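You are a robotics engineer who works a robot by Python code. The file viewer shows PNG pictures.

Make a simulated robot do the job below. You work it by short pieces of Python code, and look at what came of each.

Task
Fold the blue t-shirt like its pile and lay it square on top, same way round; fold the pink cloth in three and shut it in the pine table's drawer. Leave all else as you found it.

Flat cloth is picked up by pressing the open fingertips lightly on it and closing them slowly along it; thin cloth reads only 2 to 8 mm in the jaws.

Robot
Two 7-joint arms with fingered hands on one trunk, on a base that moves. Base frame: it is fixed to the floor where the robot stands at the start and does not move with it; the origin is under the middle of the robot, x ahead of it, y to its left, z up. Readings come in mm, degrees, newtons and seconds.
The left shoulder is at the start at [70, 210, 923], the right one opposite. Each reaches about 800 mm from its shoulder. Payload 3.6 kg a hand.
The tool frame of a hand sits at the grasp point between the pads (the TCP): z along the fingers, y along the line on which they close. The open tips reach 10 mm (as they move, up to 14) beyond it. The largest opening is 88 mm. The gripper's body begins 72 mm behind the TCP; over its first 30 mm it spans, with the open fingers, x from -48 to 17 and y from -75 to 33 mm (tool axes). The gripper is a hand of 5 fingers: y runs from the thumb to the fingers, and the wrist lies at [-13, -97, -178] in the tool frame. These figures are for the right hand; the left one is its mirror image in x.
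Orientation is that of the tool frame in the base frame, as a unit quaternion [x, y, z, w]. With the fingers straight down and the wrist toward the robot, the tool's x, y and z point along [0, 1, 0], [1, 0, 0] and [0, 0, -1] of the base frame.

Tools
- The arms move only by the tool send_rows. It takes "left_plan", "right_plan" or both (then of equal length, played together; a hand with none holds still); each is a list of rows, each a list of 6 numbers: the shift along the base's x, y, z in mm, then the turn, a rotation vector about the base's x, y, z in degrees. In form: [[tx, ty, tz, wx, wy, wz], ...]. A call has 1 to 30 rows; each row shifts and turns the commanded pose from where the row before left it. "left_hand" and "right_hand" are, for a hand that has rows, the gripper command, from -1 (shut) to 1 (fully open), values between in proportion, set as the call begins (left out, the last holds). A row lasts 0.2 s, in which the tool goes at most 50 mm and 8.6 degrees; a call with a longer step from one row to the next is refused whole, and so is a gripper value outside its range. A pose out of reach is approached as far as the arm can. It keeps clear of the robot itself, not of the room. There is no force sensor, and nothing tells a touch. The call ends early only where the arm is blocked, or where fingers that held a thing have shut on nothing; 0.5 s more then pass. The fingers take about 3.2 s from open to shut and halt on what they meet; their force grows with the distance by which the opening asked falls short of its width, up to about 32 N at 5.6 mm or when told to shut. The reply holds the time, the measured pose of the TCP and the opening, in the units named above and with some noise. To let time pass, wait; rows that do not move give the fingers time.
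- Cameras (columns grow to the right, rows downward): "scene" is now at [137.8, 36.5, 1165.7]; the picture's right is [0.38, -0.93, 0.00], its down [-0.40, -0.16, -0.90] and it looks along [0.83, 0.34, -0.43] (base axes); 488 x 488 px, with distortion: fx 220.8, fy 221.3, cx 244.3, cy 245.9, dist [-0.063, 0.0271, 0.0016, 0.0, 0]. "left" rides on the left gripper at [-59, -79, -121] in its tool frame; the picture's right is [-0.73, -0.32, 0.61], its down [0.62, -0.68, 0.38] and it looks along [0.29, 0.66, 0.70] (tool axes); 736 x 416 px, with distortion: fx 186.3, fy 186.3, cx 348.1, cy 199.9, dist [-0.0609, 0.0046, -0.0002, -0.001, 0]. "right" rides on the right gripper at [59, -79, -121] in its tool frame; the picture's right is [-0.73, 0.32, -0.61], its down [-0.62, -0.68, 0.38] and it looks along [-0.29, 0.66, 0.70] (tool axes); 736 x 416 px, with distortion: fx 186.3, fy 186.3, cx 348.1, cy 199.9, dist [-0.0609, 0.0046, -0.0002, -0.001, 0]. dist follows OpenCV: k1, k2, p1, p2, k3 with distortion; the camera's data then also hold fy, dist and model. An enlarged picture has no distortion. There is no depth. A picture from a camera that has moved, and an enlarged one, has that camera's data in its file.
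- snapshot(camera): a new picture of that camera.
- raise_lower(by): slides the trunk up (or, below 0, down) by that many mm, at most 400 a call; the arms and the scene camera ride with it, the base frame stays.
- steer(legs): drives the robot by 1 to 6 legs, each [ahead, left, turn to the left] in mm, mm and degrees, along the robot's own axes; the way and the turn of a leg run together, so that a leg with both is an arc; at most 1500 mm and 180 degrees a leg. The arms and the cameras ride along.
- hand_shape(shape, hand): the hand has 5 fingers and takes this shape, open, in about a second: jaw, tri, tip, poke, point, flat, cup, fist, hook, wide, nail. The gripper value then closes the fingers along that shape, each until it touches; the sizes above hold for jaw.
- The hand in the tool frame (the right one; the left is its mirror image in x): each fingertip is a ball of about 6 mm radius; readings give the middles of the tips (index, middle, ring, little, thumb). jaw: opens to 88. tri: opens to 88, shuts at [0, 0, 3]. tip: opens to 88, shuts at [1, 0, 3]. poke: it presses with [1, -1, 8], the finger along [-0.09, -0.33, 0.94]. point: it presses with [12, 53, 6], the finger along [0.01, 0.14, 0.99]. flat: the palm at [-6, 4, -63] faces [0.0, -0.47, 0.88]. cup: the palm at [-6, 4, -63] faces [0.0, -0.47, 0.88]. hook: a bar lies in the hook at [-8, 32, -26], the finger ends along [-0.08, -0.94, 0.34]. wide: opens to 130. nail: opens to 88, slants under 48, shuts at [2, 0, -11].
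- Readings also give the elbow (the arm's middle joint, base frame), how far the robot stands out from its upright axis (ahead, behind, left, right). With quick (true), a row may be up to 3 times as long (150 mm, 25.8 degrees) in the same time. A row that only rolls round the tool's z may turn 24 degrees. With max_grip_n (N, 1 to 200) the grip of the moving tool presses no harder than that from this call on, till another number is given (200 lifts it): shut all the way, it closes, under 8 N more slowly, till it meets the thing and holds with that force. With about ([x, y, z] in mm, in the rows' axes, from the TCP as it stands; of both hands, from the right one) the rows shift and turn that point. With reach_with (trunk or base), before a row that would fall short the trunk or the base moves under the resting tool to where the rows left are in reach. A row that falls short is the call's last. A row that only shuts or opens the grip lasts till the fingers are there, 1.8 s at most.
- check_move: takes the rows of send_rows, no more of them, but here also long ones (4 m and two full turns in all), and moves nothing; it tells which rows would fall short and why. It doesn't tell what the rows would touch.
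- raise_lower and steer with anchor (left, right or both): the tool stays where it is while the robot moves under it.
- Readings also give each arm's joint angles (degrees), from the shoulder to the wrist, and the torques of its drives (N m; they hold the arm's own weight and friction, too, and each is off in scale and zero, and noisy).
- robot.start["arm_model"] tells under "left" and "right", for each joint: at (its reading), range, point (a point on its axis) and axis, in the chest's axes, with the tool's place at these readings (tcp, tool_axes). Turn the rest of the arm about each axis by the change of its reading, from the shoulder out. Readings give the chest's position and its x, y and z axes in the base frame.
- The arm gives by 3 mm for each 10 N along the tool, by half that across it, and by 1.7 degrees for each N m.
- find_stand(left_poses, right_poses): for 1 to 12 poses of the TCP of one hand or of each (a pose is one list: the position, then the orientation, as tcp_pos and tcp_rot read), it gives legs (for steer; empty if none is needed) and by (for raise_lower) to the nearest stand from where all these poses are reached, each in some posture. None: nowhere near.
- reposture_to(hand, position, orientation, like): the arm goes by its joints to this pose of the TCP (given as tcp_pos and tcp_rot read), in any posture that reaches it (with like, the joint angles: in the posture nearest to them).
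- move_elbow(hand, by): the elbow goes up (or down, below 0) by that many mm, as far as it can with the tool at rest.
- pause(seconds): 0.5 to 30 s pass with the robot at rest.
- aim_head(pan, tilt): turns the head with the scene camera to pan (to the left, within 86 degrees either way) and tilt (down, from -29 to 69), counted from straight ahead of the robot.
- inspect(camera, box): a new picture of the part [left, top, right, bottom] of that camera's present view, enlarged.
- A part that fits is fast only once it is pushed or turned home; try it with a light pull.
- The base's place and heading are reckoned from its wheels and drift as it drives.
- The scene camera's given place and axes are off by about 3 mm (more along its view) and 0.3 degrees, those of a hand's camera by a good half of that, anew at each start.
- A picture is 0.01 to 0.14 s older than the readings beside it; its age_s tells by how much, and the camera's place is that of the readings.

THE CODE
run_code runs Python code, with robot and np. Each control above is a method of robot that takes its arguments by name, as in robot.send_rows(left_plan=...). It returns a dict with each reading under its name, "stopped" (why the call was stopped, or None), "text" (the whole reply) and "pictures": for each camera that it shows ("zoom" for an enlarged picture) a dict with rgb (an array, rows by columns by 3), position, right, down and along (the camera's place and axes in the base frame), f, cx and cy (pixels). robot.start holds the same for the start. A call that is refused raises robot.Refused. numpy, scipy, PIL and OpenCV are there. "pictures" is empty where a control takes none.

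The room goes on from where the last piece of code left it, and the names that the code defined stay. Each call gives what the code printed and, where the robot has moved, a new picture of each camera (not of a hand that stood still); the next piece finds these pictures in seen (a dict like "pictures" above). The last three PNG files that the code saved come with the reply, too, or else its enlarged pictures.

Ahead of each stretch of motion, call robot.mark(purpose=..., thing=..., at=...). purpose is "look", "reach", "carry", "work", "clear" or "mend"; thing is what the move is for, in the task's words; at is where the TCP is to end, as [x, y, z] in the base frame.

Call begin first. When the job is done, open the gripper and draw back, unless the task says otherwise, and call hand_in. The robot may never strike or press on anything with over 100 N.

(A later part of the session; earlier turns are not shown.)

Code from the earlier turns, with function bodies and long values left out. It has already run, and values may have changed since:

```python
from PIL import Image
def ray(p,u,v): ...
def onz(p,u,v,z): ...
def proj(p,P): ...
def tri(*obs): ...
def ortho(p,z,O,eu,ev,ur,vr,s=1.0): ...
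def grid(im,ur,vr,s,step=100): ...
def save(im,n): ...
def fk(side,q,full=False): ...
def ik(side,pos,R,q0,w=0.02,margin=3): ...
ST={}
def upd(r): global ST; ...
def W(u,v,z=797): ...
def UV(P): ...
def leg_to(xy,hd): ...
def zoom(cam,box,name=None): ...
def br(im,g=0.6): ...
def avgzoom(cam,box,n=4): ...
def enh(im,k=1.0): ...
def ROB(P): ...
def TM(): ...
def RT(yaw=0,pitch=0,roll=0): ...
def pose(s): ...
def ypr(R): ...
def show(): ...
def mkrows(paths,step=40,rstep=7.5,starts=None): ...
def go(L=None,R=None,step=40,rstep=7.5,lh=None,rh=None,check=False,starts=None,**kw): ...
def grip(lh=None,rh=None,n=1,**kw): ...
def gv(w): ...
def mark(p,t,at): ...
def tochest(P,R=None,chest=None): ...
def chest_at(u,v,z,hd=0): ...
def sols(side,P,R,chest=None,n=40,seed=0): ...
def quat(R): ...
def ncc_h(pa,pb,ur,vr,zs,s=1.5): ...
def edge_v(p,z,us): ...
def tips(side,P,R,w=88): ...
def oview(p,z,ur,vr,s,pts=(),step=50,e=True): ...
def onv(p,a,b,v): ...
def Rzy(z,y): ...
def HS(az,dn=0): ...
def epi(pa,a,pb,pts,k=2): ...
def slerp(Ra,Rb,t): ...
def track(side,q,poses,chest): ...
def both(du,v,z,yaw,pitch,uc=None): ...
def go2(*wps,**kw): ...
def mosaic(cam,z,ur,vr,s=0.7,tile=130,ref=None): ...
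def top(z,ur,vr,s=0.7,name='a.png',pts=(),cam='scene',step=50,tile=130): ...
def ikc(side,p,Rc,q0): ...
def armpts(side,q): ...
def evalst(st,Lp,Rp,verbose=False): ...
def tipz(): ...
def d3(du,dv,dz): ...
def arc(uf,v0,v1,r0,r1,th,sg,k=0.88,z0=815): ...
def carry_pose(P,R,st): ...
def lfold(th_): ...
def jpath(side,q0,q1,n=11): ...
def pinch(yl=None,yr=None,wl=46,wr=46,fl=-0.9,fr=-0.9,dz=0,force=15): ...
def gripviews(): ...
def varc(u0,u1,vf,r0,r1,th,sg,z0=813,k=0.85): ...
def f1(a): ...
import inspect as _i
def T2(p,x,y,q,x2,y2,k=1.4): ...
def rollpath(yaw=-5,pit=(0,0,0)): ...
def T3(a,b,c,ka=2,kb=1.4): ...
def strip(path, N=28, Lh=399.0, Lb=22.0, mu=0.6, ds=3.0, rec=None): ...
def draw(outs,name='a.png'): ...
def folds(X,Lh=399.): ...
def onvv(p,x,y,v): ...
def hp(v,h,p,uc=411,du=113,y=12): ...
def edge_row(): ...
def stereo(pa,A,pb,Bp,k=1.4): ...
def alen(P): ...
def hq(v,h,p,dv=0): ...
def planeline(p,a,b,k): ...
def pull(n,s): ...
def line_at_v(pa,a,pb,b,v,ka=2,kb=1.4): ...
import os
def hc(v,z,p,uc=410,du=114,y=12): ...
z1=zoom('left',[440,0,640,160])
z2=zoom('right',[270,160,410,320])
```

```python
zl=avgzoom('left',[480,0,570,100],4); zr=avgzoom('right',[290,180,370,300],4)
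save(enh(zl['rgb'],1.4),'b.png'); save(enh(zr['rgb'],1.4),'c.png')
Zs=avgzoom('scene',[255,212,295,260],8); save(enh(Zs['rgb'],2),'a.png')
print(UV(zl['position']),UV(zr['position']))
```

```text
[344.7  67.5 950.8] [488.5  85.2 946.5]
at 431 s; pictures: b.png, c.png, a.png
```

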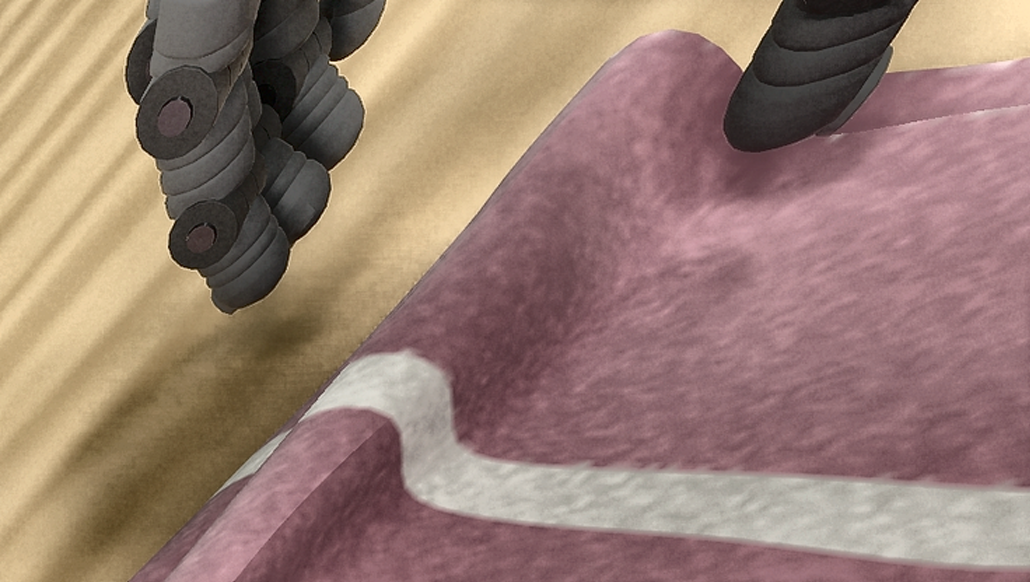

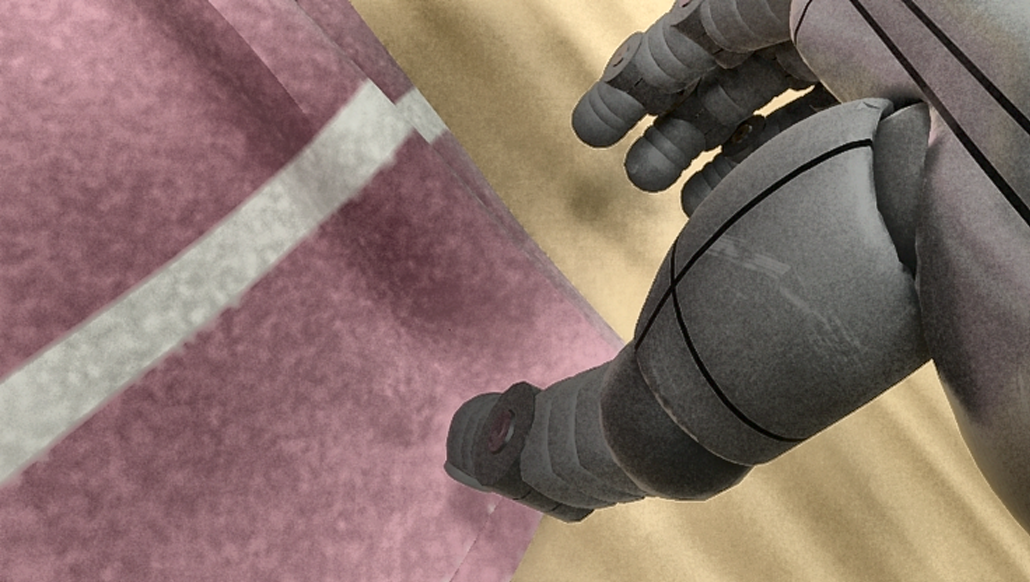

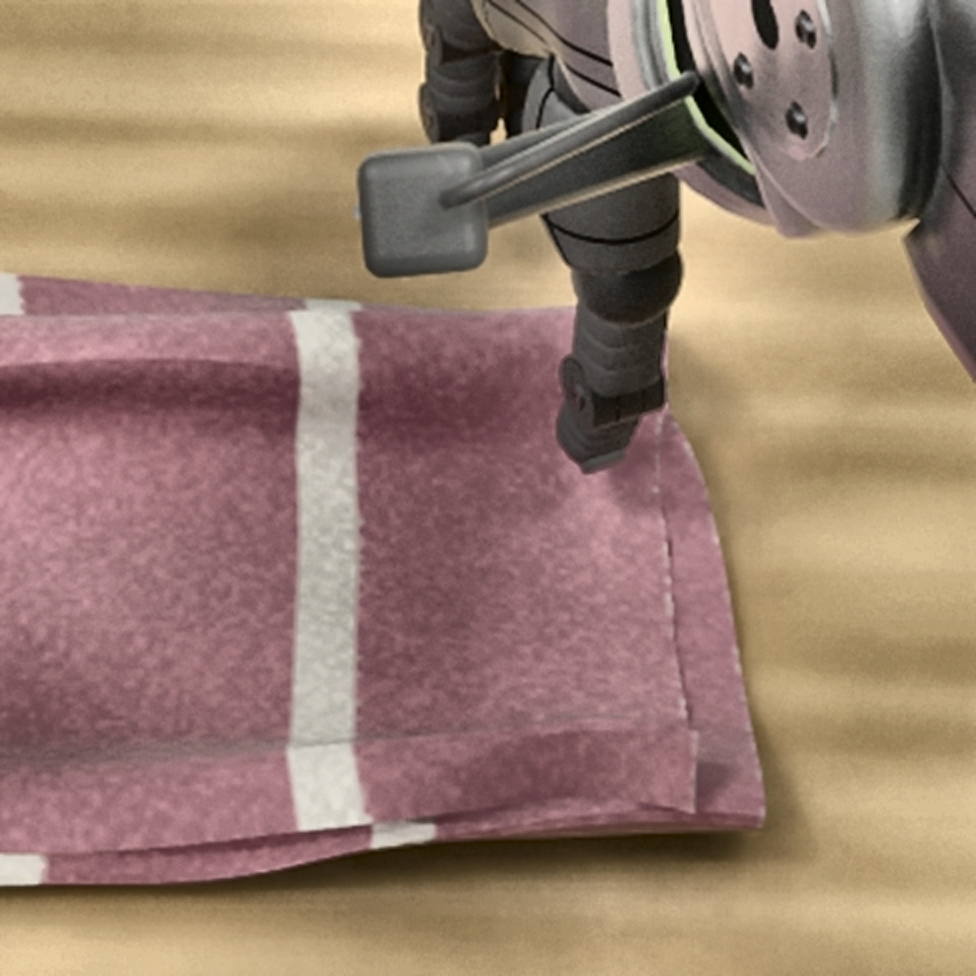

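```python
print('A s4 left',T3((305,300),(220,491),(416,87)),'A s4 right',T3((362,303),(287,431),(447,130)))
print('loop sil s4',T3((290,312),(305,415),(370,79)),T3((355,312),(352,360),(414,128)))
print('s4 crest',stereo(zl,[(345,390),(385,375),(420,385),(425,430),(440,480),(500,493),(700,507),(1000,525)],zr,[(395,100),(350,150),(310,192),(250,245),(150,320),(0,432)]).round(1))
print('corner crest',T3((665,310),(668,30),None))
```

```text
A s4 left (array([488. , 198.5, 804.3]), [1.5, 1.0, 0.7]) A s4 right (array([498.2, 192.7, 809.1]), [1.0, 0.1, 1.1])
loop sil s4 (array([482.3, 175.4, 826.1]), [1.5, 1.2, 0.5]) (array([493.6, 175.7, 825.9]), [1.8, 1.4, 1.0])
s4 crest [[487.5 173.6 826.6   0.6]
 [488.  167.8 828.4   0.5]
 [488.7 163.2 825.6   0.8]
 [489.1 162.5 817.2   0.3]
 [489.4 160.2 807.2   0.5]
 [489.7 151.5 804.5   0.7]
 [487.7 126.1 805.    0.7]
 [490.7  99.9 800.6  85.5]]
corner crest (array([551.1, 171.9, 828.4]), [0.1, 0.1])
at 431 s; pictures: none, as the robot has not moved
```

```python
RR=RT(8,-5)
go(R=[(W(529,174,838),RT(9,-2)),(W(529,172,838),RR)],step=3,rh=gv(26))
go(R=[(W(529,172,811),RR)],step=7); show(); tipz()
z1=zoom('left',[470,0,610,120]); z2=zoom('right',[270,160,410,320]); save(np.vstack([enh(z1['rgb'],1.4),enh(z2['rgb'],1.4)]),'g.png')
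```

```text
left uvz [304.1 161.  833.7] ypr [-12.1   2.1   0.2] w 0.0 q [61.2, 18.4, -78.5, 55.2, 42.7, -42.0, 37.4] elb [ 125.  -180.7 1091. ]
right uvz [529.4 172.1 812.3] ypr [ 8.  -4.9 -0.3] w 28.6 q [51.9, 3.9, -33.9, 36.5, 22.5, -51.3, 10.7] elb [ 620.6 -188.8 1060. ]
robot uv [ 408.1 -514.7 1230.9] hd 0.1 t 433.3
left [[309.6, 162.7, 829.7], [295.6, 162.2, 830.0], [281.1, 164.3, 833.8], [268.4, 168.0, 844.4], [302.7, 153.0, 830.0]]
right [[522.2, 189.7, 807.1], [535.3, 191.5, 807.9], [549.1, 195.4, 809.3], [560.5, 198.0, 820.7], [532.7, 153.0, 811.8]]
at 434 s; pictures: scene, right, g.png
```

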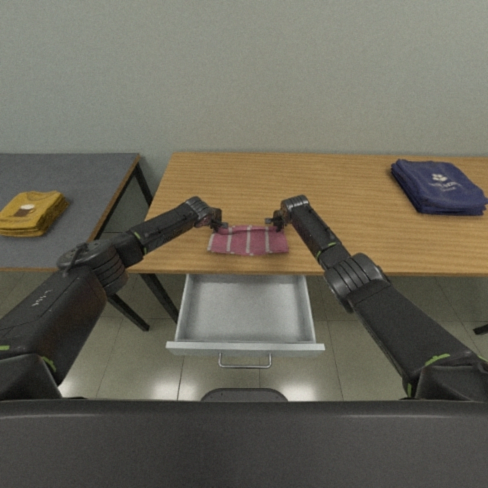

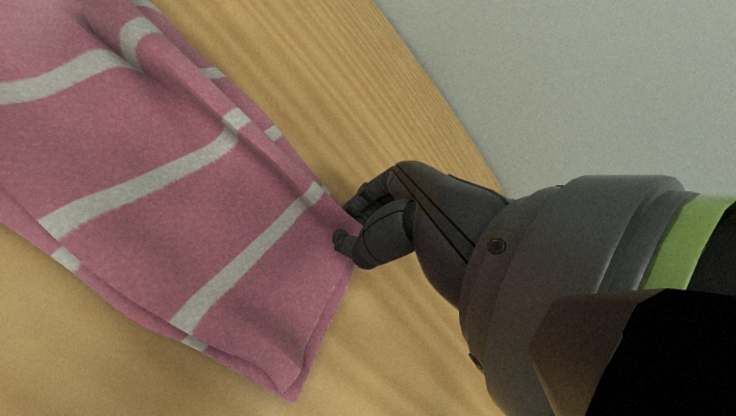

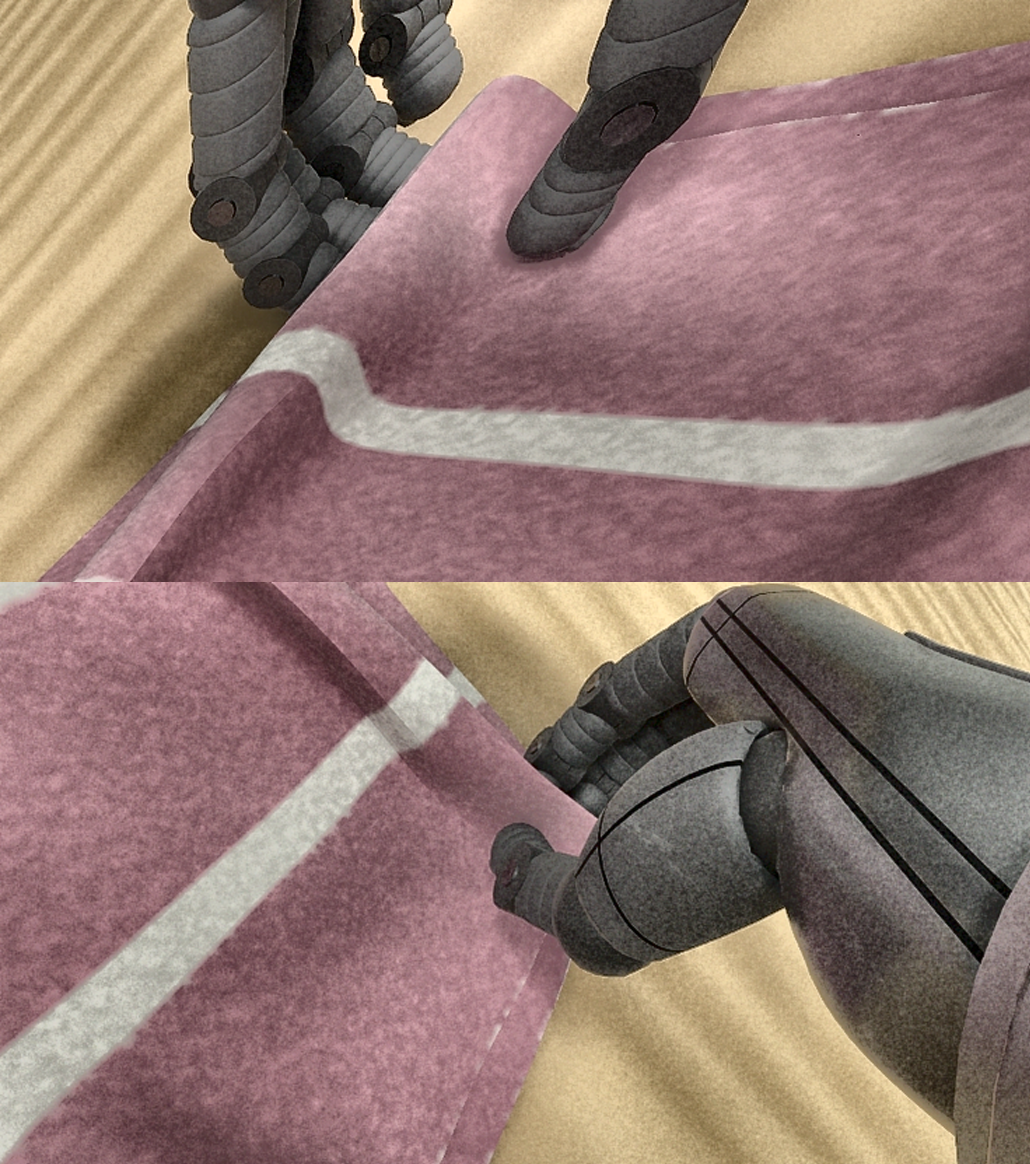

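```python
upd(robot.send_rows(right_plan=[d3(-0.3,2.2,0)]*5+[[0]*6]*2,right_hand=gv(50))); show(); tipz()
z1=zoom('left',[450,0,590,120]); z2=zoom('right',[270,160,410,320]); save(np.vstack([enh(z1['rgb'],1.4),enh(z2['rgb'],1.4)]),'g.png')
```

```text
left uvz [304.2 161.1 833.6] ypr [-12.1   2.1   0.2] w 0.0 q [61.2, 18.3, -78.5, 55.0, 42.8, -41.9, 37.4] elb [ 126.  -181.1 1091. ]
right uvz [527.3 184.8 813.6] ypr [ 8.  -4.6 -0.2] w 50.7 q [57.1, 0.4, -33.2, 24.5, 24.1, -45.9, 7.1] elb [ 601.5 -174.2 1085. ]
robot uv [ 408.1 -514.6 1230.9] hd 0.1 t 436.5
left [[309.6, 162.8, 829.6], [295.6, 162.3, 829.9], [281.2, 164.4, 833.7], [268.5, 168.1, 844.3], [302.8, 153.1, 829.9]]
right [[517.9, 215.1, 806.9], [532.2, 217.4, 808.3], [545.7, 218.9, 811.2], [558.4, 223.3, 821.1], [531.9, 152.9, 813.8]]
at 437 s; pictures: scene, right, g.png
```

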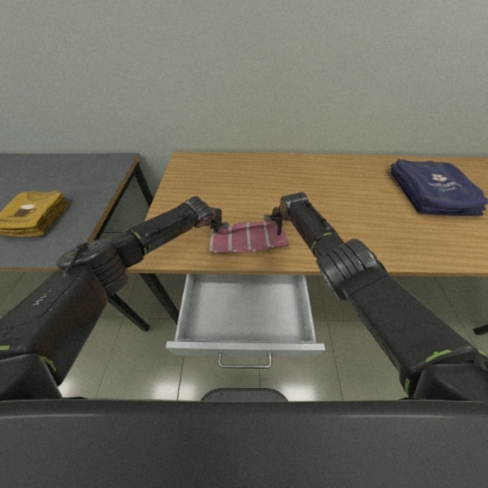

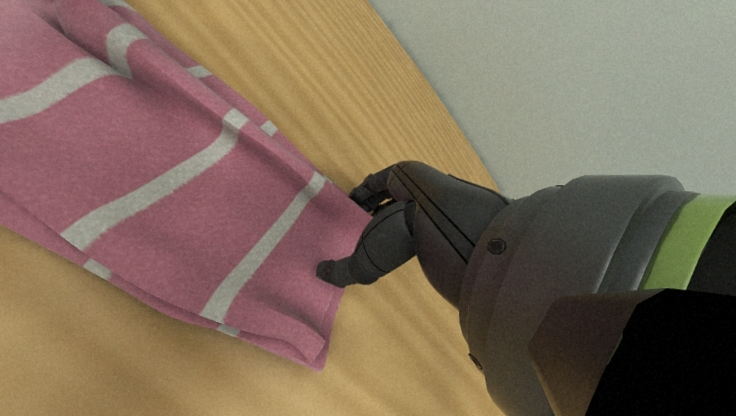

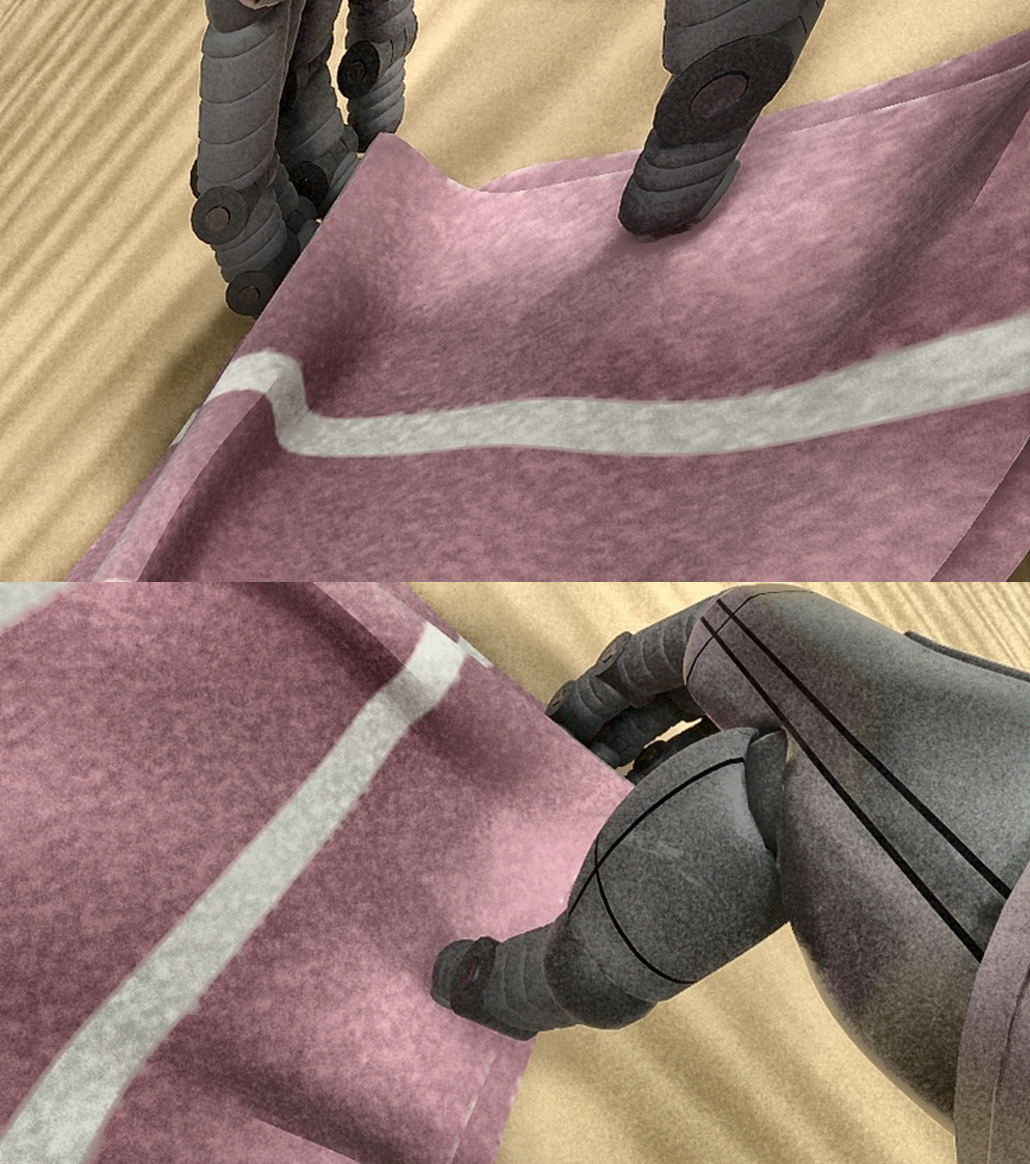

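```python
ax=TM()@np.array([np.cos(np.radians(8)),np.sin(np.radians(8)),0])
row=d3(0,0,-1.4)[:3]+[float(x) for x in ax*1.9]
upd(robot.send_rows(right_plan=[row]*2)); show(); tipz()
upd(robot.send_rows(right_plan=[d3(0.3,-2.4,0)]*5+[[0]*6]*2,right_hand=gv(74))); show(); tipz()
z1=zoom('left',[450,0,620,130]); z2=zoom('right',[270,160,410,320]); save(np.vstack([enh(z1['rgb'],1.4),enh(z2['rgb'],1.4)]),'g.png')
top(808,(200,620),(-20,320),0.45,'b.png')
```

```text
left uvz [304.  161.  833.7] ypr [-12.1   2.1   0.2] w 0.0 q [61.2, 18.3, -78.5, 55.0, 42.8, -41.9, 37.4] elb [ 126.  -181.1 1091. ]
right uvz [527.6 184.3 811.6] ypr [ 8.2 -1.1 -0.2] w 49.0 q [52.4, 3.1, -33.7, 33.6, 21.9, -45.6, 10.3] elb [ 615.9 -187.  1063. ]
robot uv [ 408.1 -514.7 1230.9] hd 0.1 t 437.5
left [[309.5, 162.8, 829.7], [295.5, 162.3, 830.0], [281.0, 164.3, 833.8], [268.4, 168.0, 844.4], [302.6, 153.1, 830.0]]
right [[518.3, 214.7, 808.6], [532.0, 216.0, 808.0], [545.8, 218.5, 811.1], [558.6, 222.4, 821.2], [532.2, 152.4, 809.8]]
left uvz [304.3 160.9 833.7] ypr [-12.1   2.1   0.2] w 0.0 q [61.2, 18.2, -78.5, 54.9, 42.8, -41.9, 37.3] elb [ 126.  -181.1 1091. ]
right uvz [528.9 171.3 811.3] ypr [ 8.2 -1.4 -0.2] w 33.0 q [48.4, 5.7, -33.9, 42.6, 20.6, -49.6, 12.8] elb [ 629.4 -199.5 1045. ]
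robot uv [ 408.1 -514.7 1230.8] hd 0.1 t 439.5
left [[309.8, 162.7, 829.7], [295.8, 162.2, 830.0], [281.3, 164.2, 833.8], [268.6, 167.9, 844.4], [302.9, 153.0, 830.0]]
right [[520.4, 190.1, 807.3], [535.2, 196.9, 808.0], [548.6, 196.7, 810.4], [561.1, 200.0, 820.7], [532.0, 154.7, 810.1]]
at 440 s; pictures: scene, right, g.png, b.png
```

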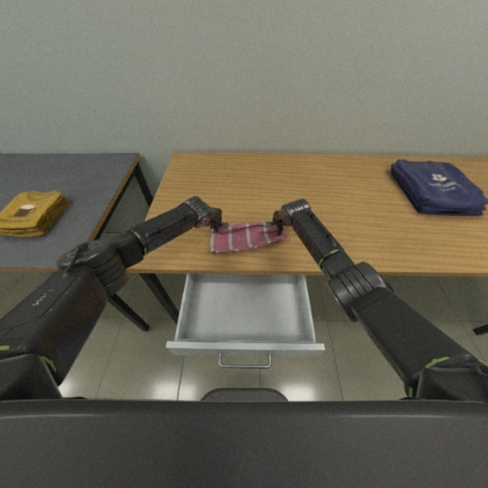

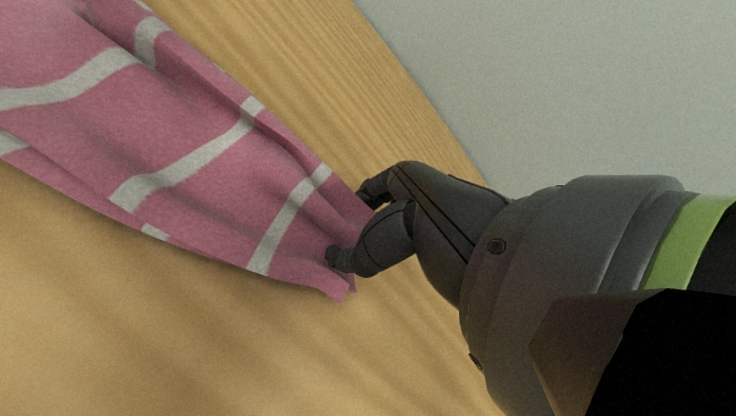

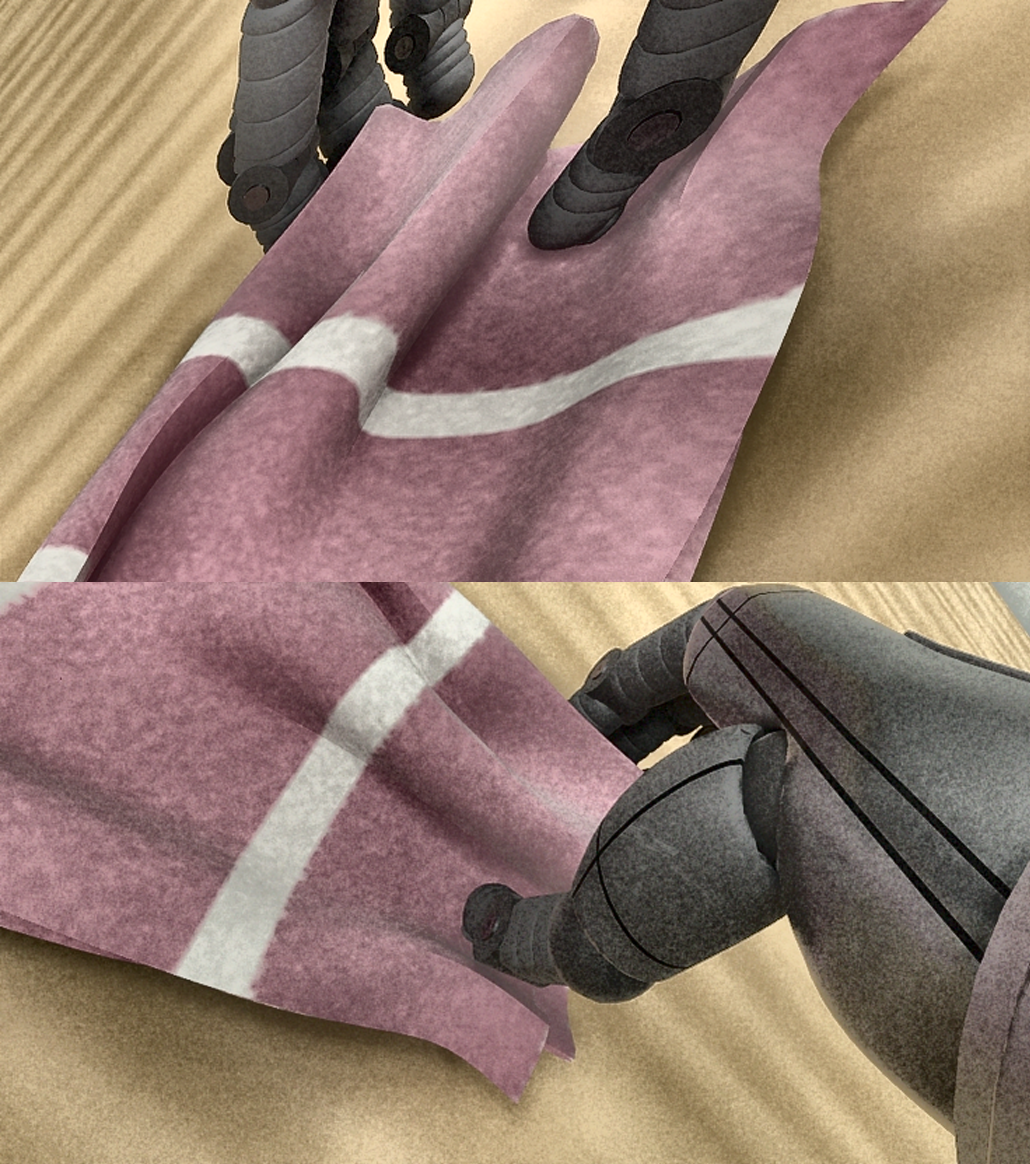

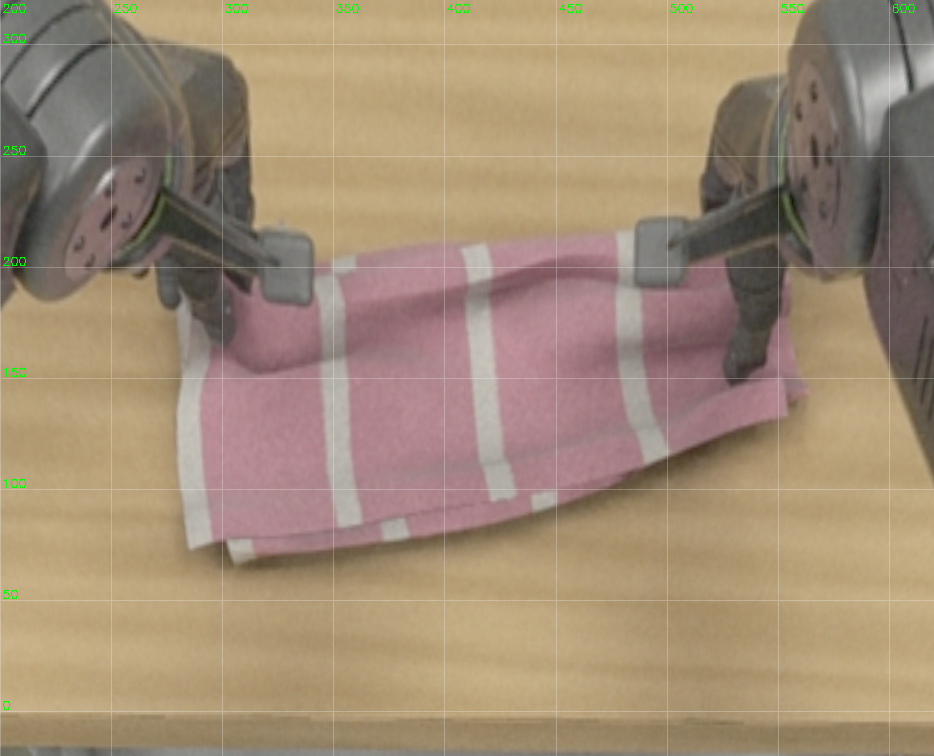

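```python
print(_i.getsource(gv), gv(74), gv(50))
r=robot.snapshot(camera='right'); print(r['text']); upd(r)
```

```text
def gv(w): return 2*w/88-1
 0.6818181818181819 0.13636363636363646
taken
at 440 s; pictures: none, as the robot has not moved
```

```python
upd(robot.send_rows(right_plan=[d3(0,0,5),d3(0,0,8),d3(0,0,12),d3(0,0,12)]+[[0]*6],right_hand=gv(36))); show(); tipz()
zl=avgzoom('left',[420,0,680,190],2); zr=avgzoom('right',[180,120,400,340],2)
save(np.vstack([enh(zl['rgb'],1.4),enh(zr['rgb'],1.4)]),'g.png')
Zs=avgzoom('scene',[200,190,300,270],5); save(enh(Zs['rgb'],2),'a.png')
top(808,(200,620),(-20,320),0.45,'b.png')
```

```text
left uvz [304.3 161.2 833.5] ypr [-12.1   2.1   0.2] w 0.0 q [61.2, 18.4, -78.5, 55.1, 42.7, -42.0, 37.4] elb [ 126.  -181.1 1092. ]
right uvz [529.4 170.8 846.1] ypr [ 8.1 -1.3 -0.1] w 36.0 q [48.4, 8.9, -35.7, 51.9, 22.0, -56.7, 15.7] elb [ 646.1 -200.5 1046. ]
robot uv [ 408.1 -514.7 1231. ] hd 0.1 t 441.0
left [[309.8, 163.0, 829.5], [295.8, 162.5, 829.8], [281.3, 164.5, 833.6], [268.6, 168.2, 844.2], [302.9, 153.3, 829.8]]
right [[520.5, 194.3, 842.5], [535.8, 196.4, 842.9], [548.7, 197.9, 845.6], [560.8, 201.1, 856.0], [533.2, 146.4, 843.9]]
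at 441 s; pictures: scene, right, g.png, a.png, b.png
```

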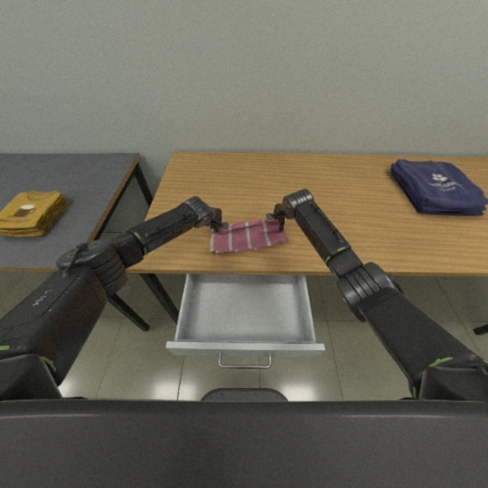

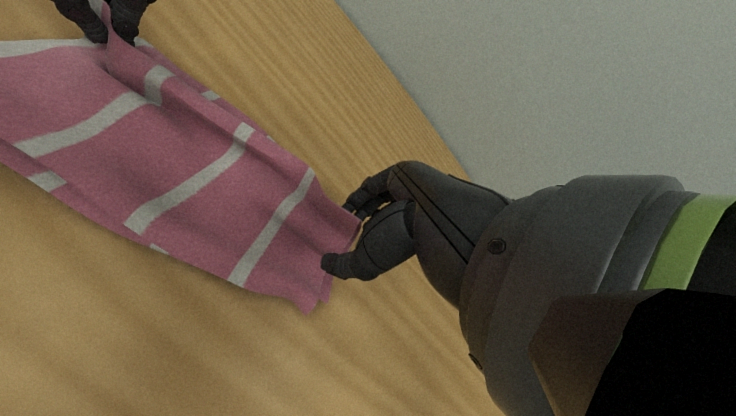

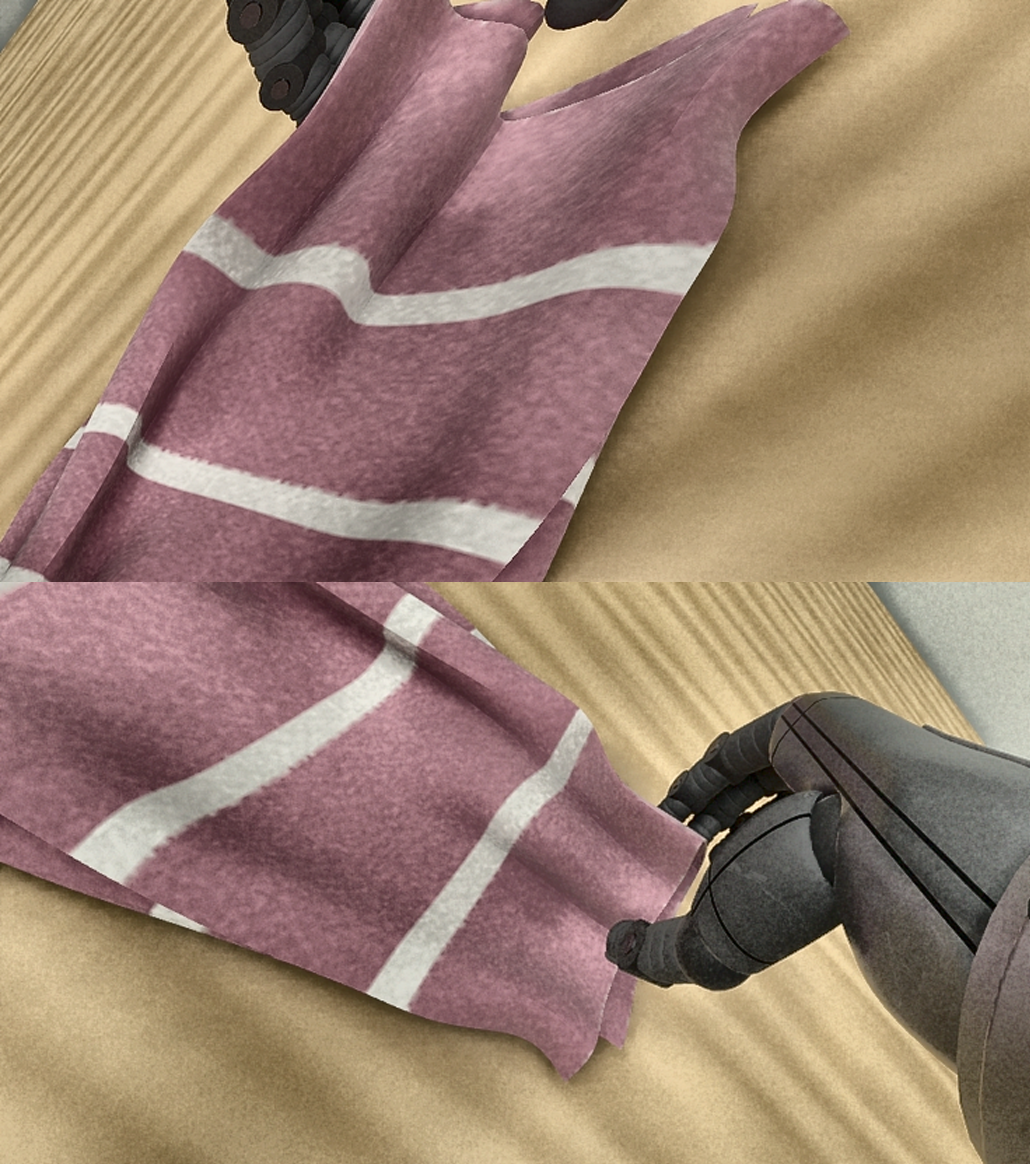

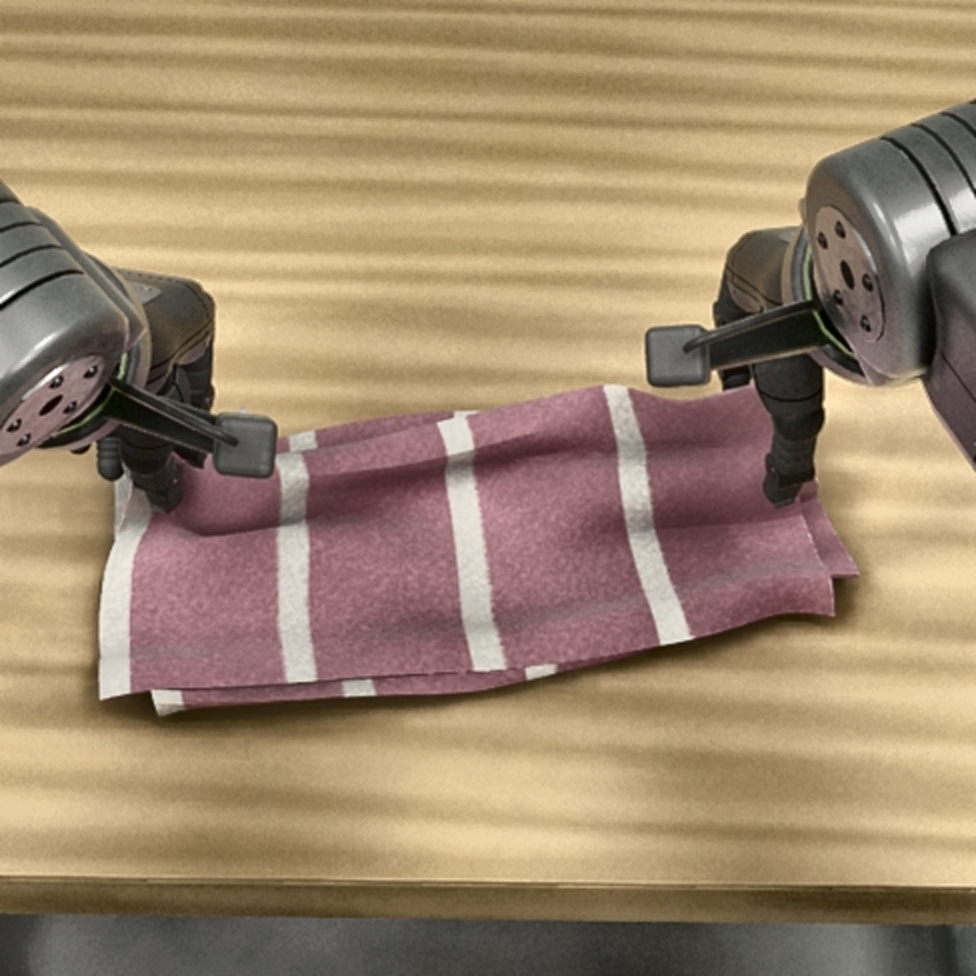

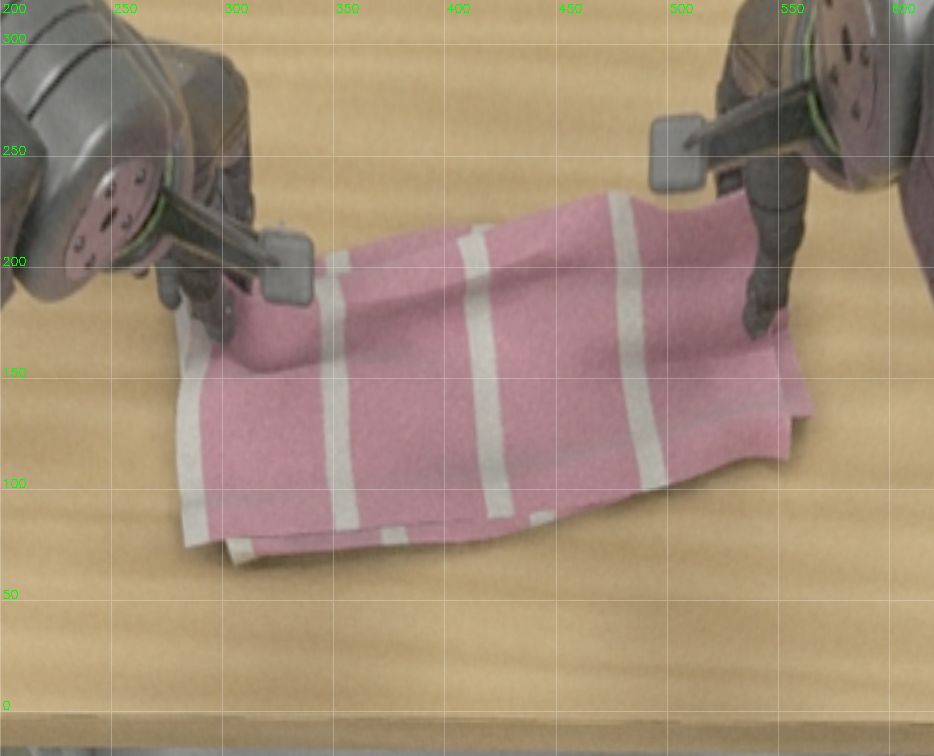

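```python
z1=avgzoom('left',[460,0,570,80],3); z2=avgzoom('right',[310,170,390,260],3)
save(np.vstack([enh(z1['rgb'],1.4),enh(z2['rgb'],1.4)]),'g.png')
z3=avgzoom('scene',[260,205,296,245],8); save(enh(z3['rgb'],1.8),'a.png')
```

```text
at 441 s; pictures: g.png, a.png
```

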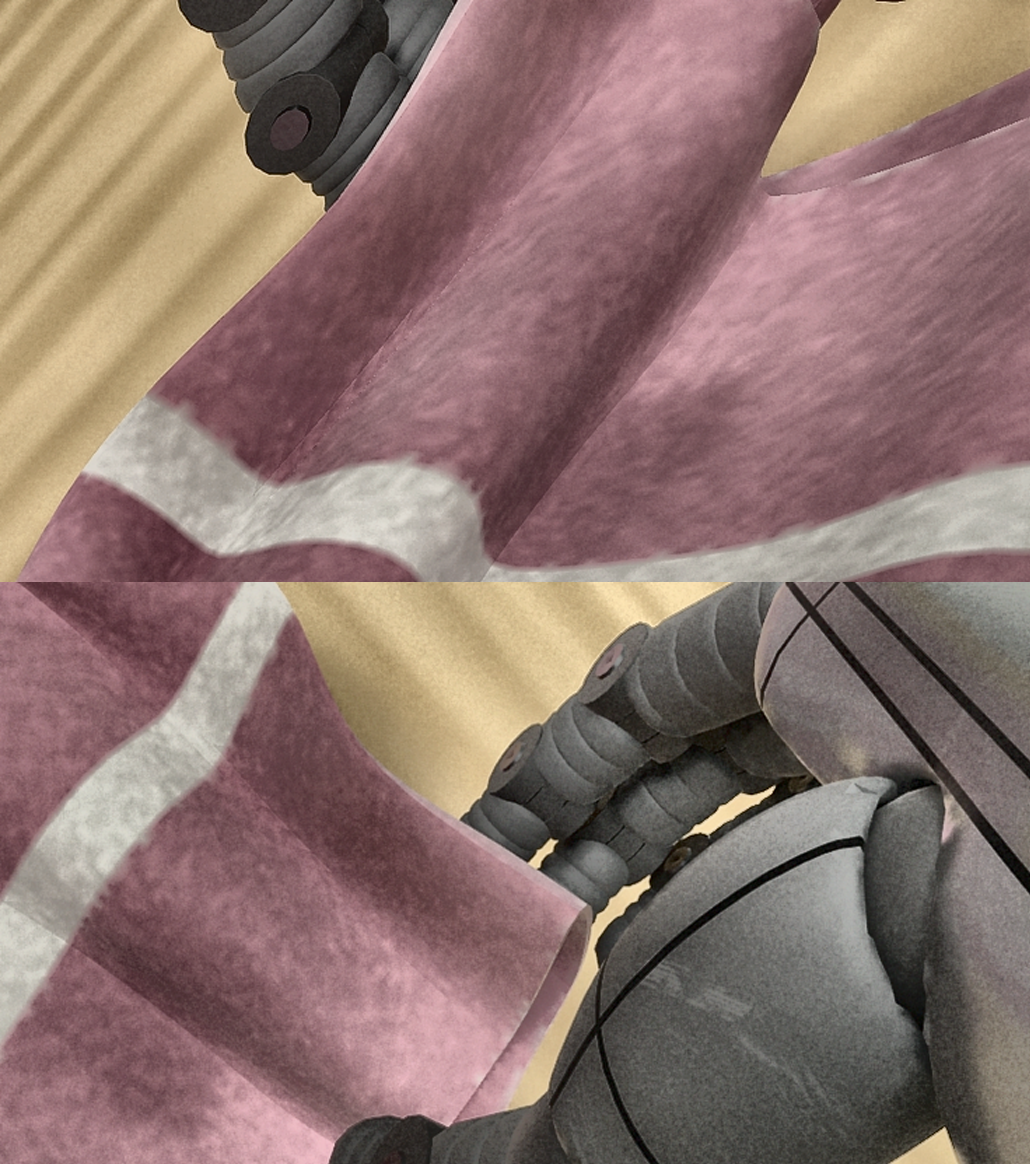

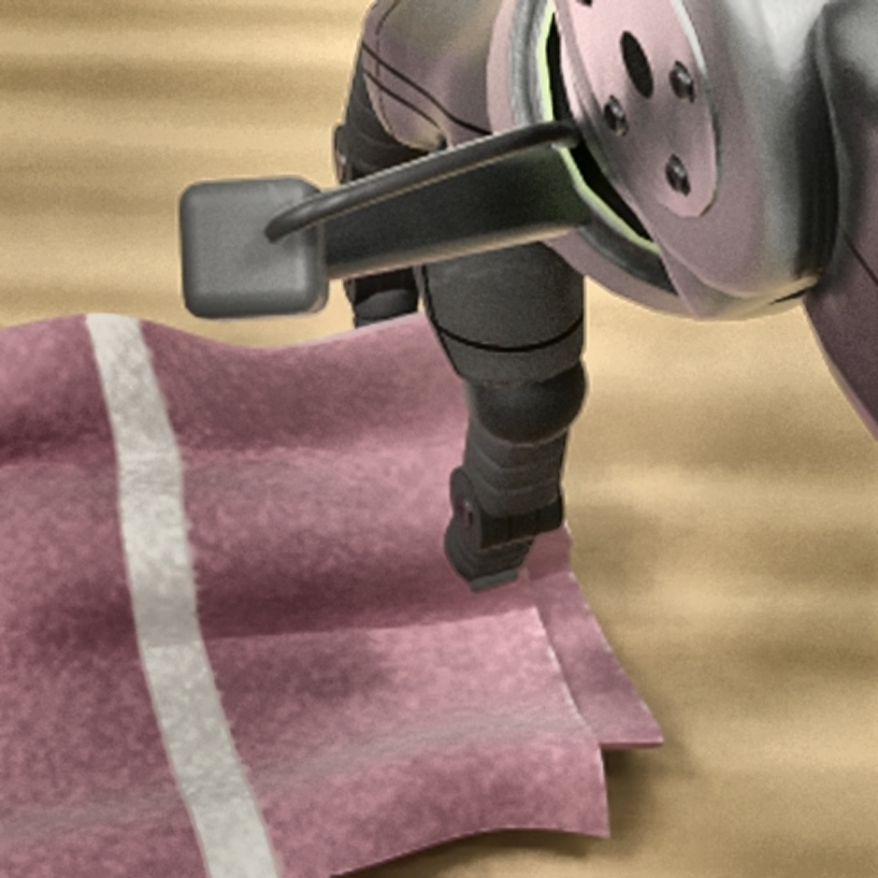

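```python
r=pinch(None,8,0,36,0,0.25,dz=-7,force=18); tipz()
z1=avgzoom('left',[460,0,610,110],2); z2=avgzoom('right',[290,170,400,290],2)
save(np.vstack([enh(z1['rgb'],1.4),enh(z2['rgb'],1.4)]),'g.png')
z3=avgzoom('scene',[255,205,298,250],6); save(enh(z3['rgb'],1.8),'a.png')
```

```text
left uvz [304.3 161.4 833.5] ypr [-12.1   2.1   0.2] w 0.0 q [61.2, 18.4, -78.5, 55.2, 42.7, -42.0, 37.4] elb [ 126.  -181.1 1092. ]
right uvz [528.5 175.6 839. ] ypr [ 8.1 -1.4 -0.2] w 0.0 q [49.5, 7.6, -35.7, 47.7, 22.2, -54.3, 14.7] elb [ 639.  -196.7 1050. ]
robot uv [ 408.1 -514.7 1231. ] hd 0.1 t 443.4
[[-5.0, 2.7, 4.1], [8.6, -0.7, 3.7], [23.2, -1.6, -0.1], [36.4, -0.2, -10.6], [-0.3, -8.2, 3.4]] [[6.9, 5.2, 4.6], [-7.1, 5.0, 6.0], [-22.7, -2.1, 1.1], [-36.1, -0.2, -10.3], [1.1, -7.6, 3.6]]
left [[309.8, 163.1, 829.5], [295.7, 162.6, 829.8], [281.3, 164.6, 833.6], [268.6, 168.4, 844.2], [302.9, 153.4, 829.8]]
right [[520.9, 179.7, 834.3], [534.8, 181.5, 832.9], [551.3, 176.7, 838.0], [564.2, 180.8, 849.4], [528.5, 167.9, 835.6]]
at 444 s; pictures: scene, right, g.png, a.png
```

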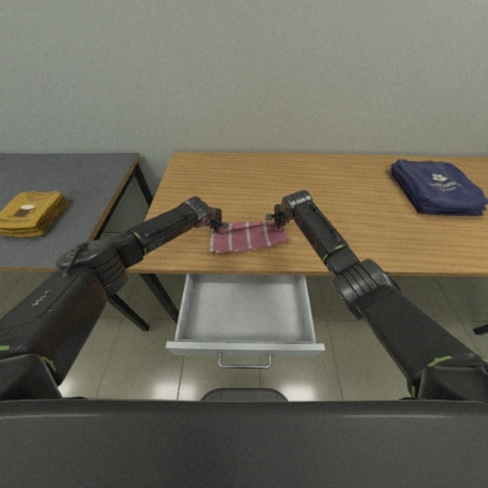

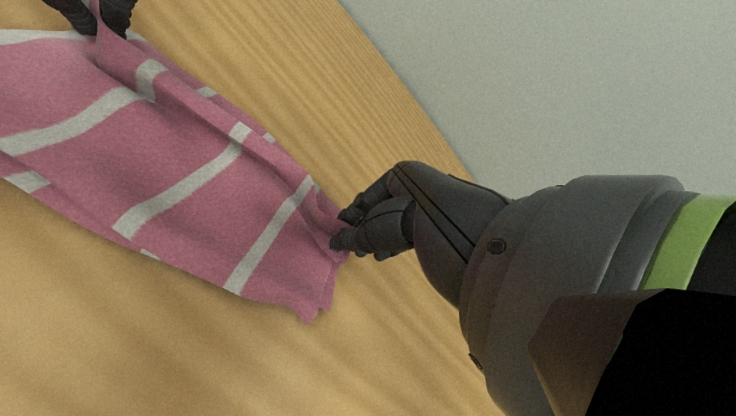

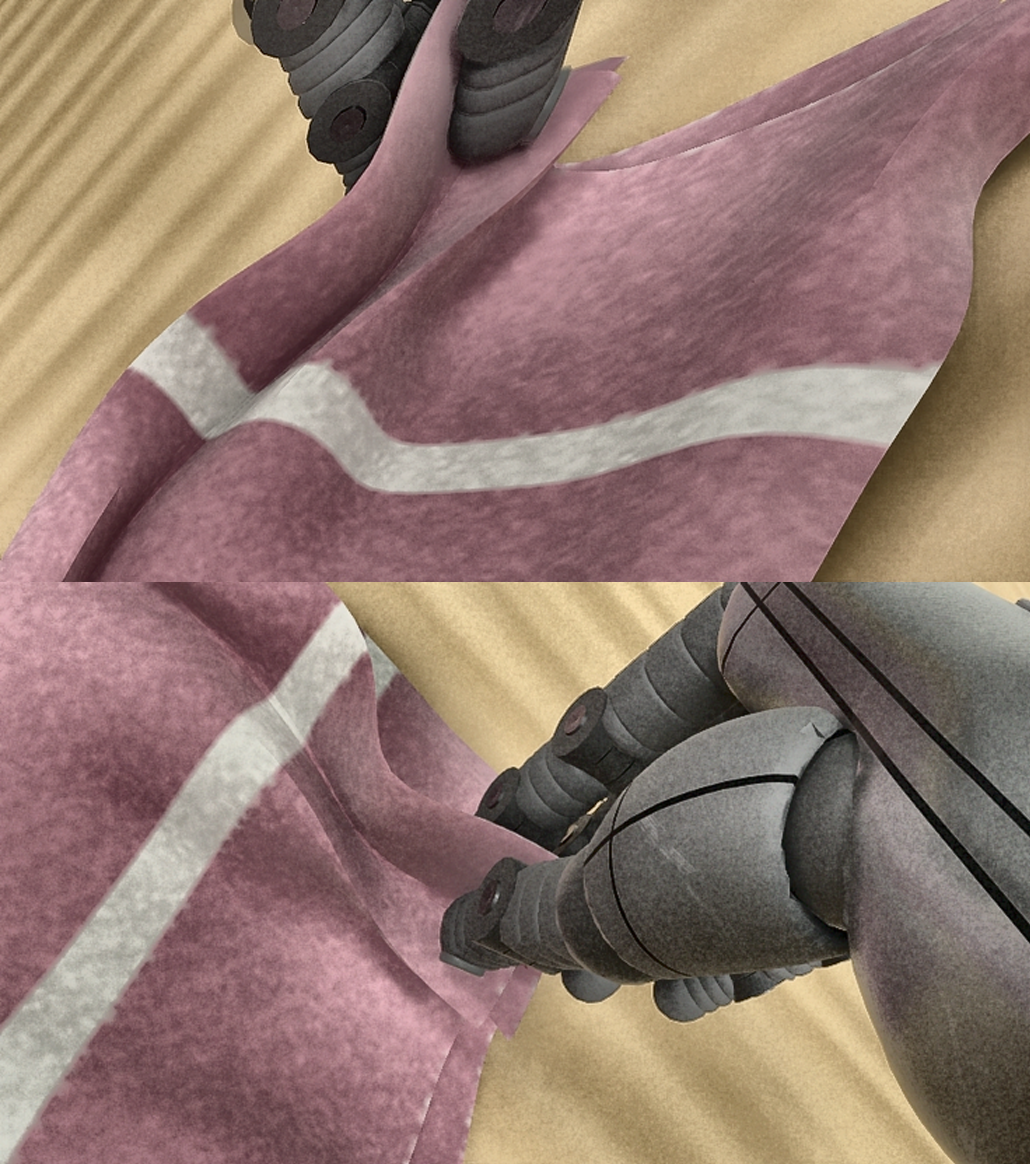

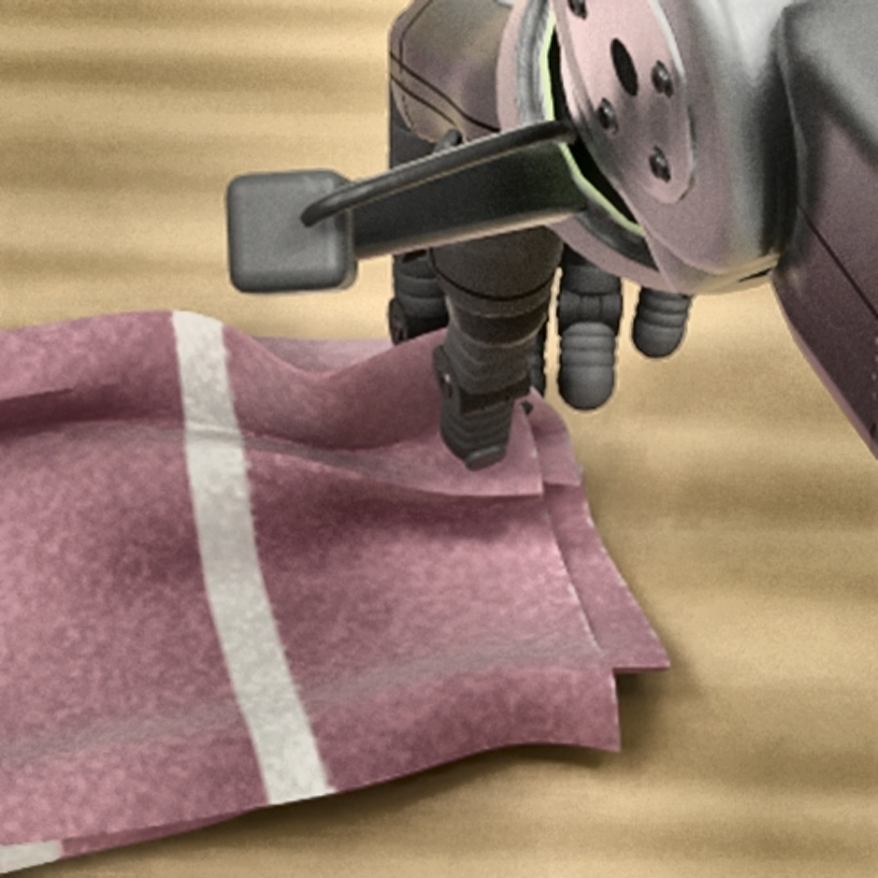

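```python
def hc(v,z,p,uc=414,du=116,yl=-12,yr=10): return (W(uc-du,v,z),RT(yl,p)),(W(uc+du,v,z),RT(yr,p))
mark('carry','pink cloth',W(526,-75,700))
w=[hc(140,880,4,416,114),hc(105,945,9,415,115)]
w2=[hc(70,1030,16),hc(45,1085,22)]
r=go2(*w,*w2,check=True)
if 'short' not in r['text']:
    go2(*w,step=[11,14]); show(); print(ST['left_fingertips'],ST['right_fingertips'])
    Zs=avgzoom('scene',[185,180,310,300],3); save(enh(Zs['rgb'],2),'a.png')
```

```text
9 rows: every row is in reach
left fingertips at the last pose, as now bent (base frame): [[780.0, 428.0, 1082.0], [775.0, 441.0, 1081.0], [770.0, 454.0, 1084.0], [766.0, 467.0, 1094.0], [769.0, 431.0, 1079.0]]
right fingertips at the last pose, as now bent (base frame): [[859.0, 222.0, 1083.0], [867.0, 207.0, 1082.0], [867.0, 194.0, 1083.0], [871.0, 181.0, 1094.0], [852.0, 211.0, 1079.0]]
left uvz [299.9 105.1 945.1] ypr [-11.8   8.5   0.1] w 0.0 q [63.4, 35.3, -75.0, 93.2, 33.6, -58.6, 53.0] elb [  40.9 -205.9 1118. ]
right uvz [530.6 104.2 945.1] ypr [ 9.8  9.  -0.1] w 0.0 q [36.0, 20.7, -32.2, 95.1, 18.1, -72.1, 24.6] elb [ 709.7 -253.1 1009. ]
robot uv [ 408.1 -514.7 1230.7] hd 0.1 t 447.0
[[-5.0, 2.7, 4.1], [8.6, -0.7, 3.7], [23.2, -1.6, -0.1], [36.4, -0.2, -10.6], [-0.3, -8.2, 3.4]] [[4.8, 4.5, 3.8], [-12.3, 4.0, 4.7], [-22.7, -2.1, 1.1], [-36.1, -0.2, -10.3], [-1.2, -6.8, 4.1]]
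at 447 s; pictures: scene, right, left, a.png
```

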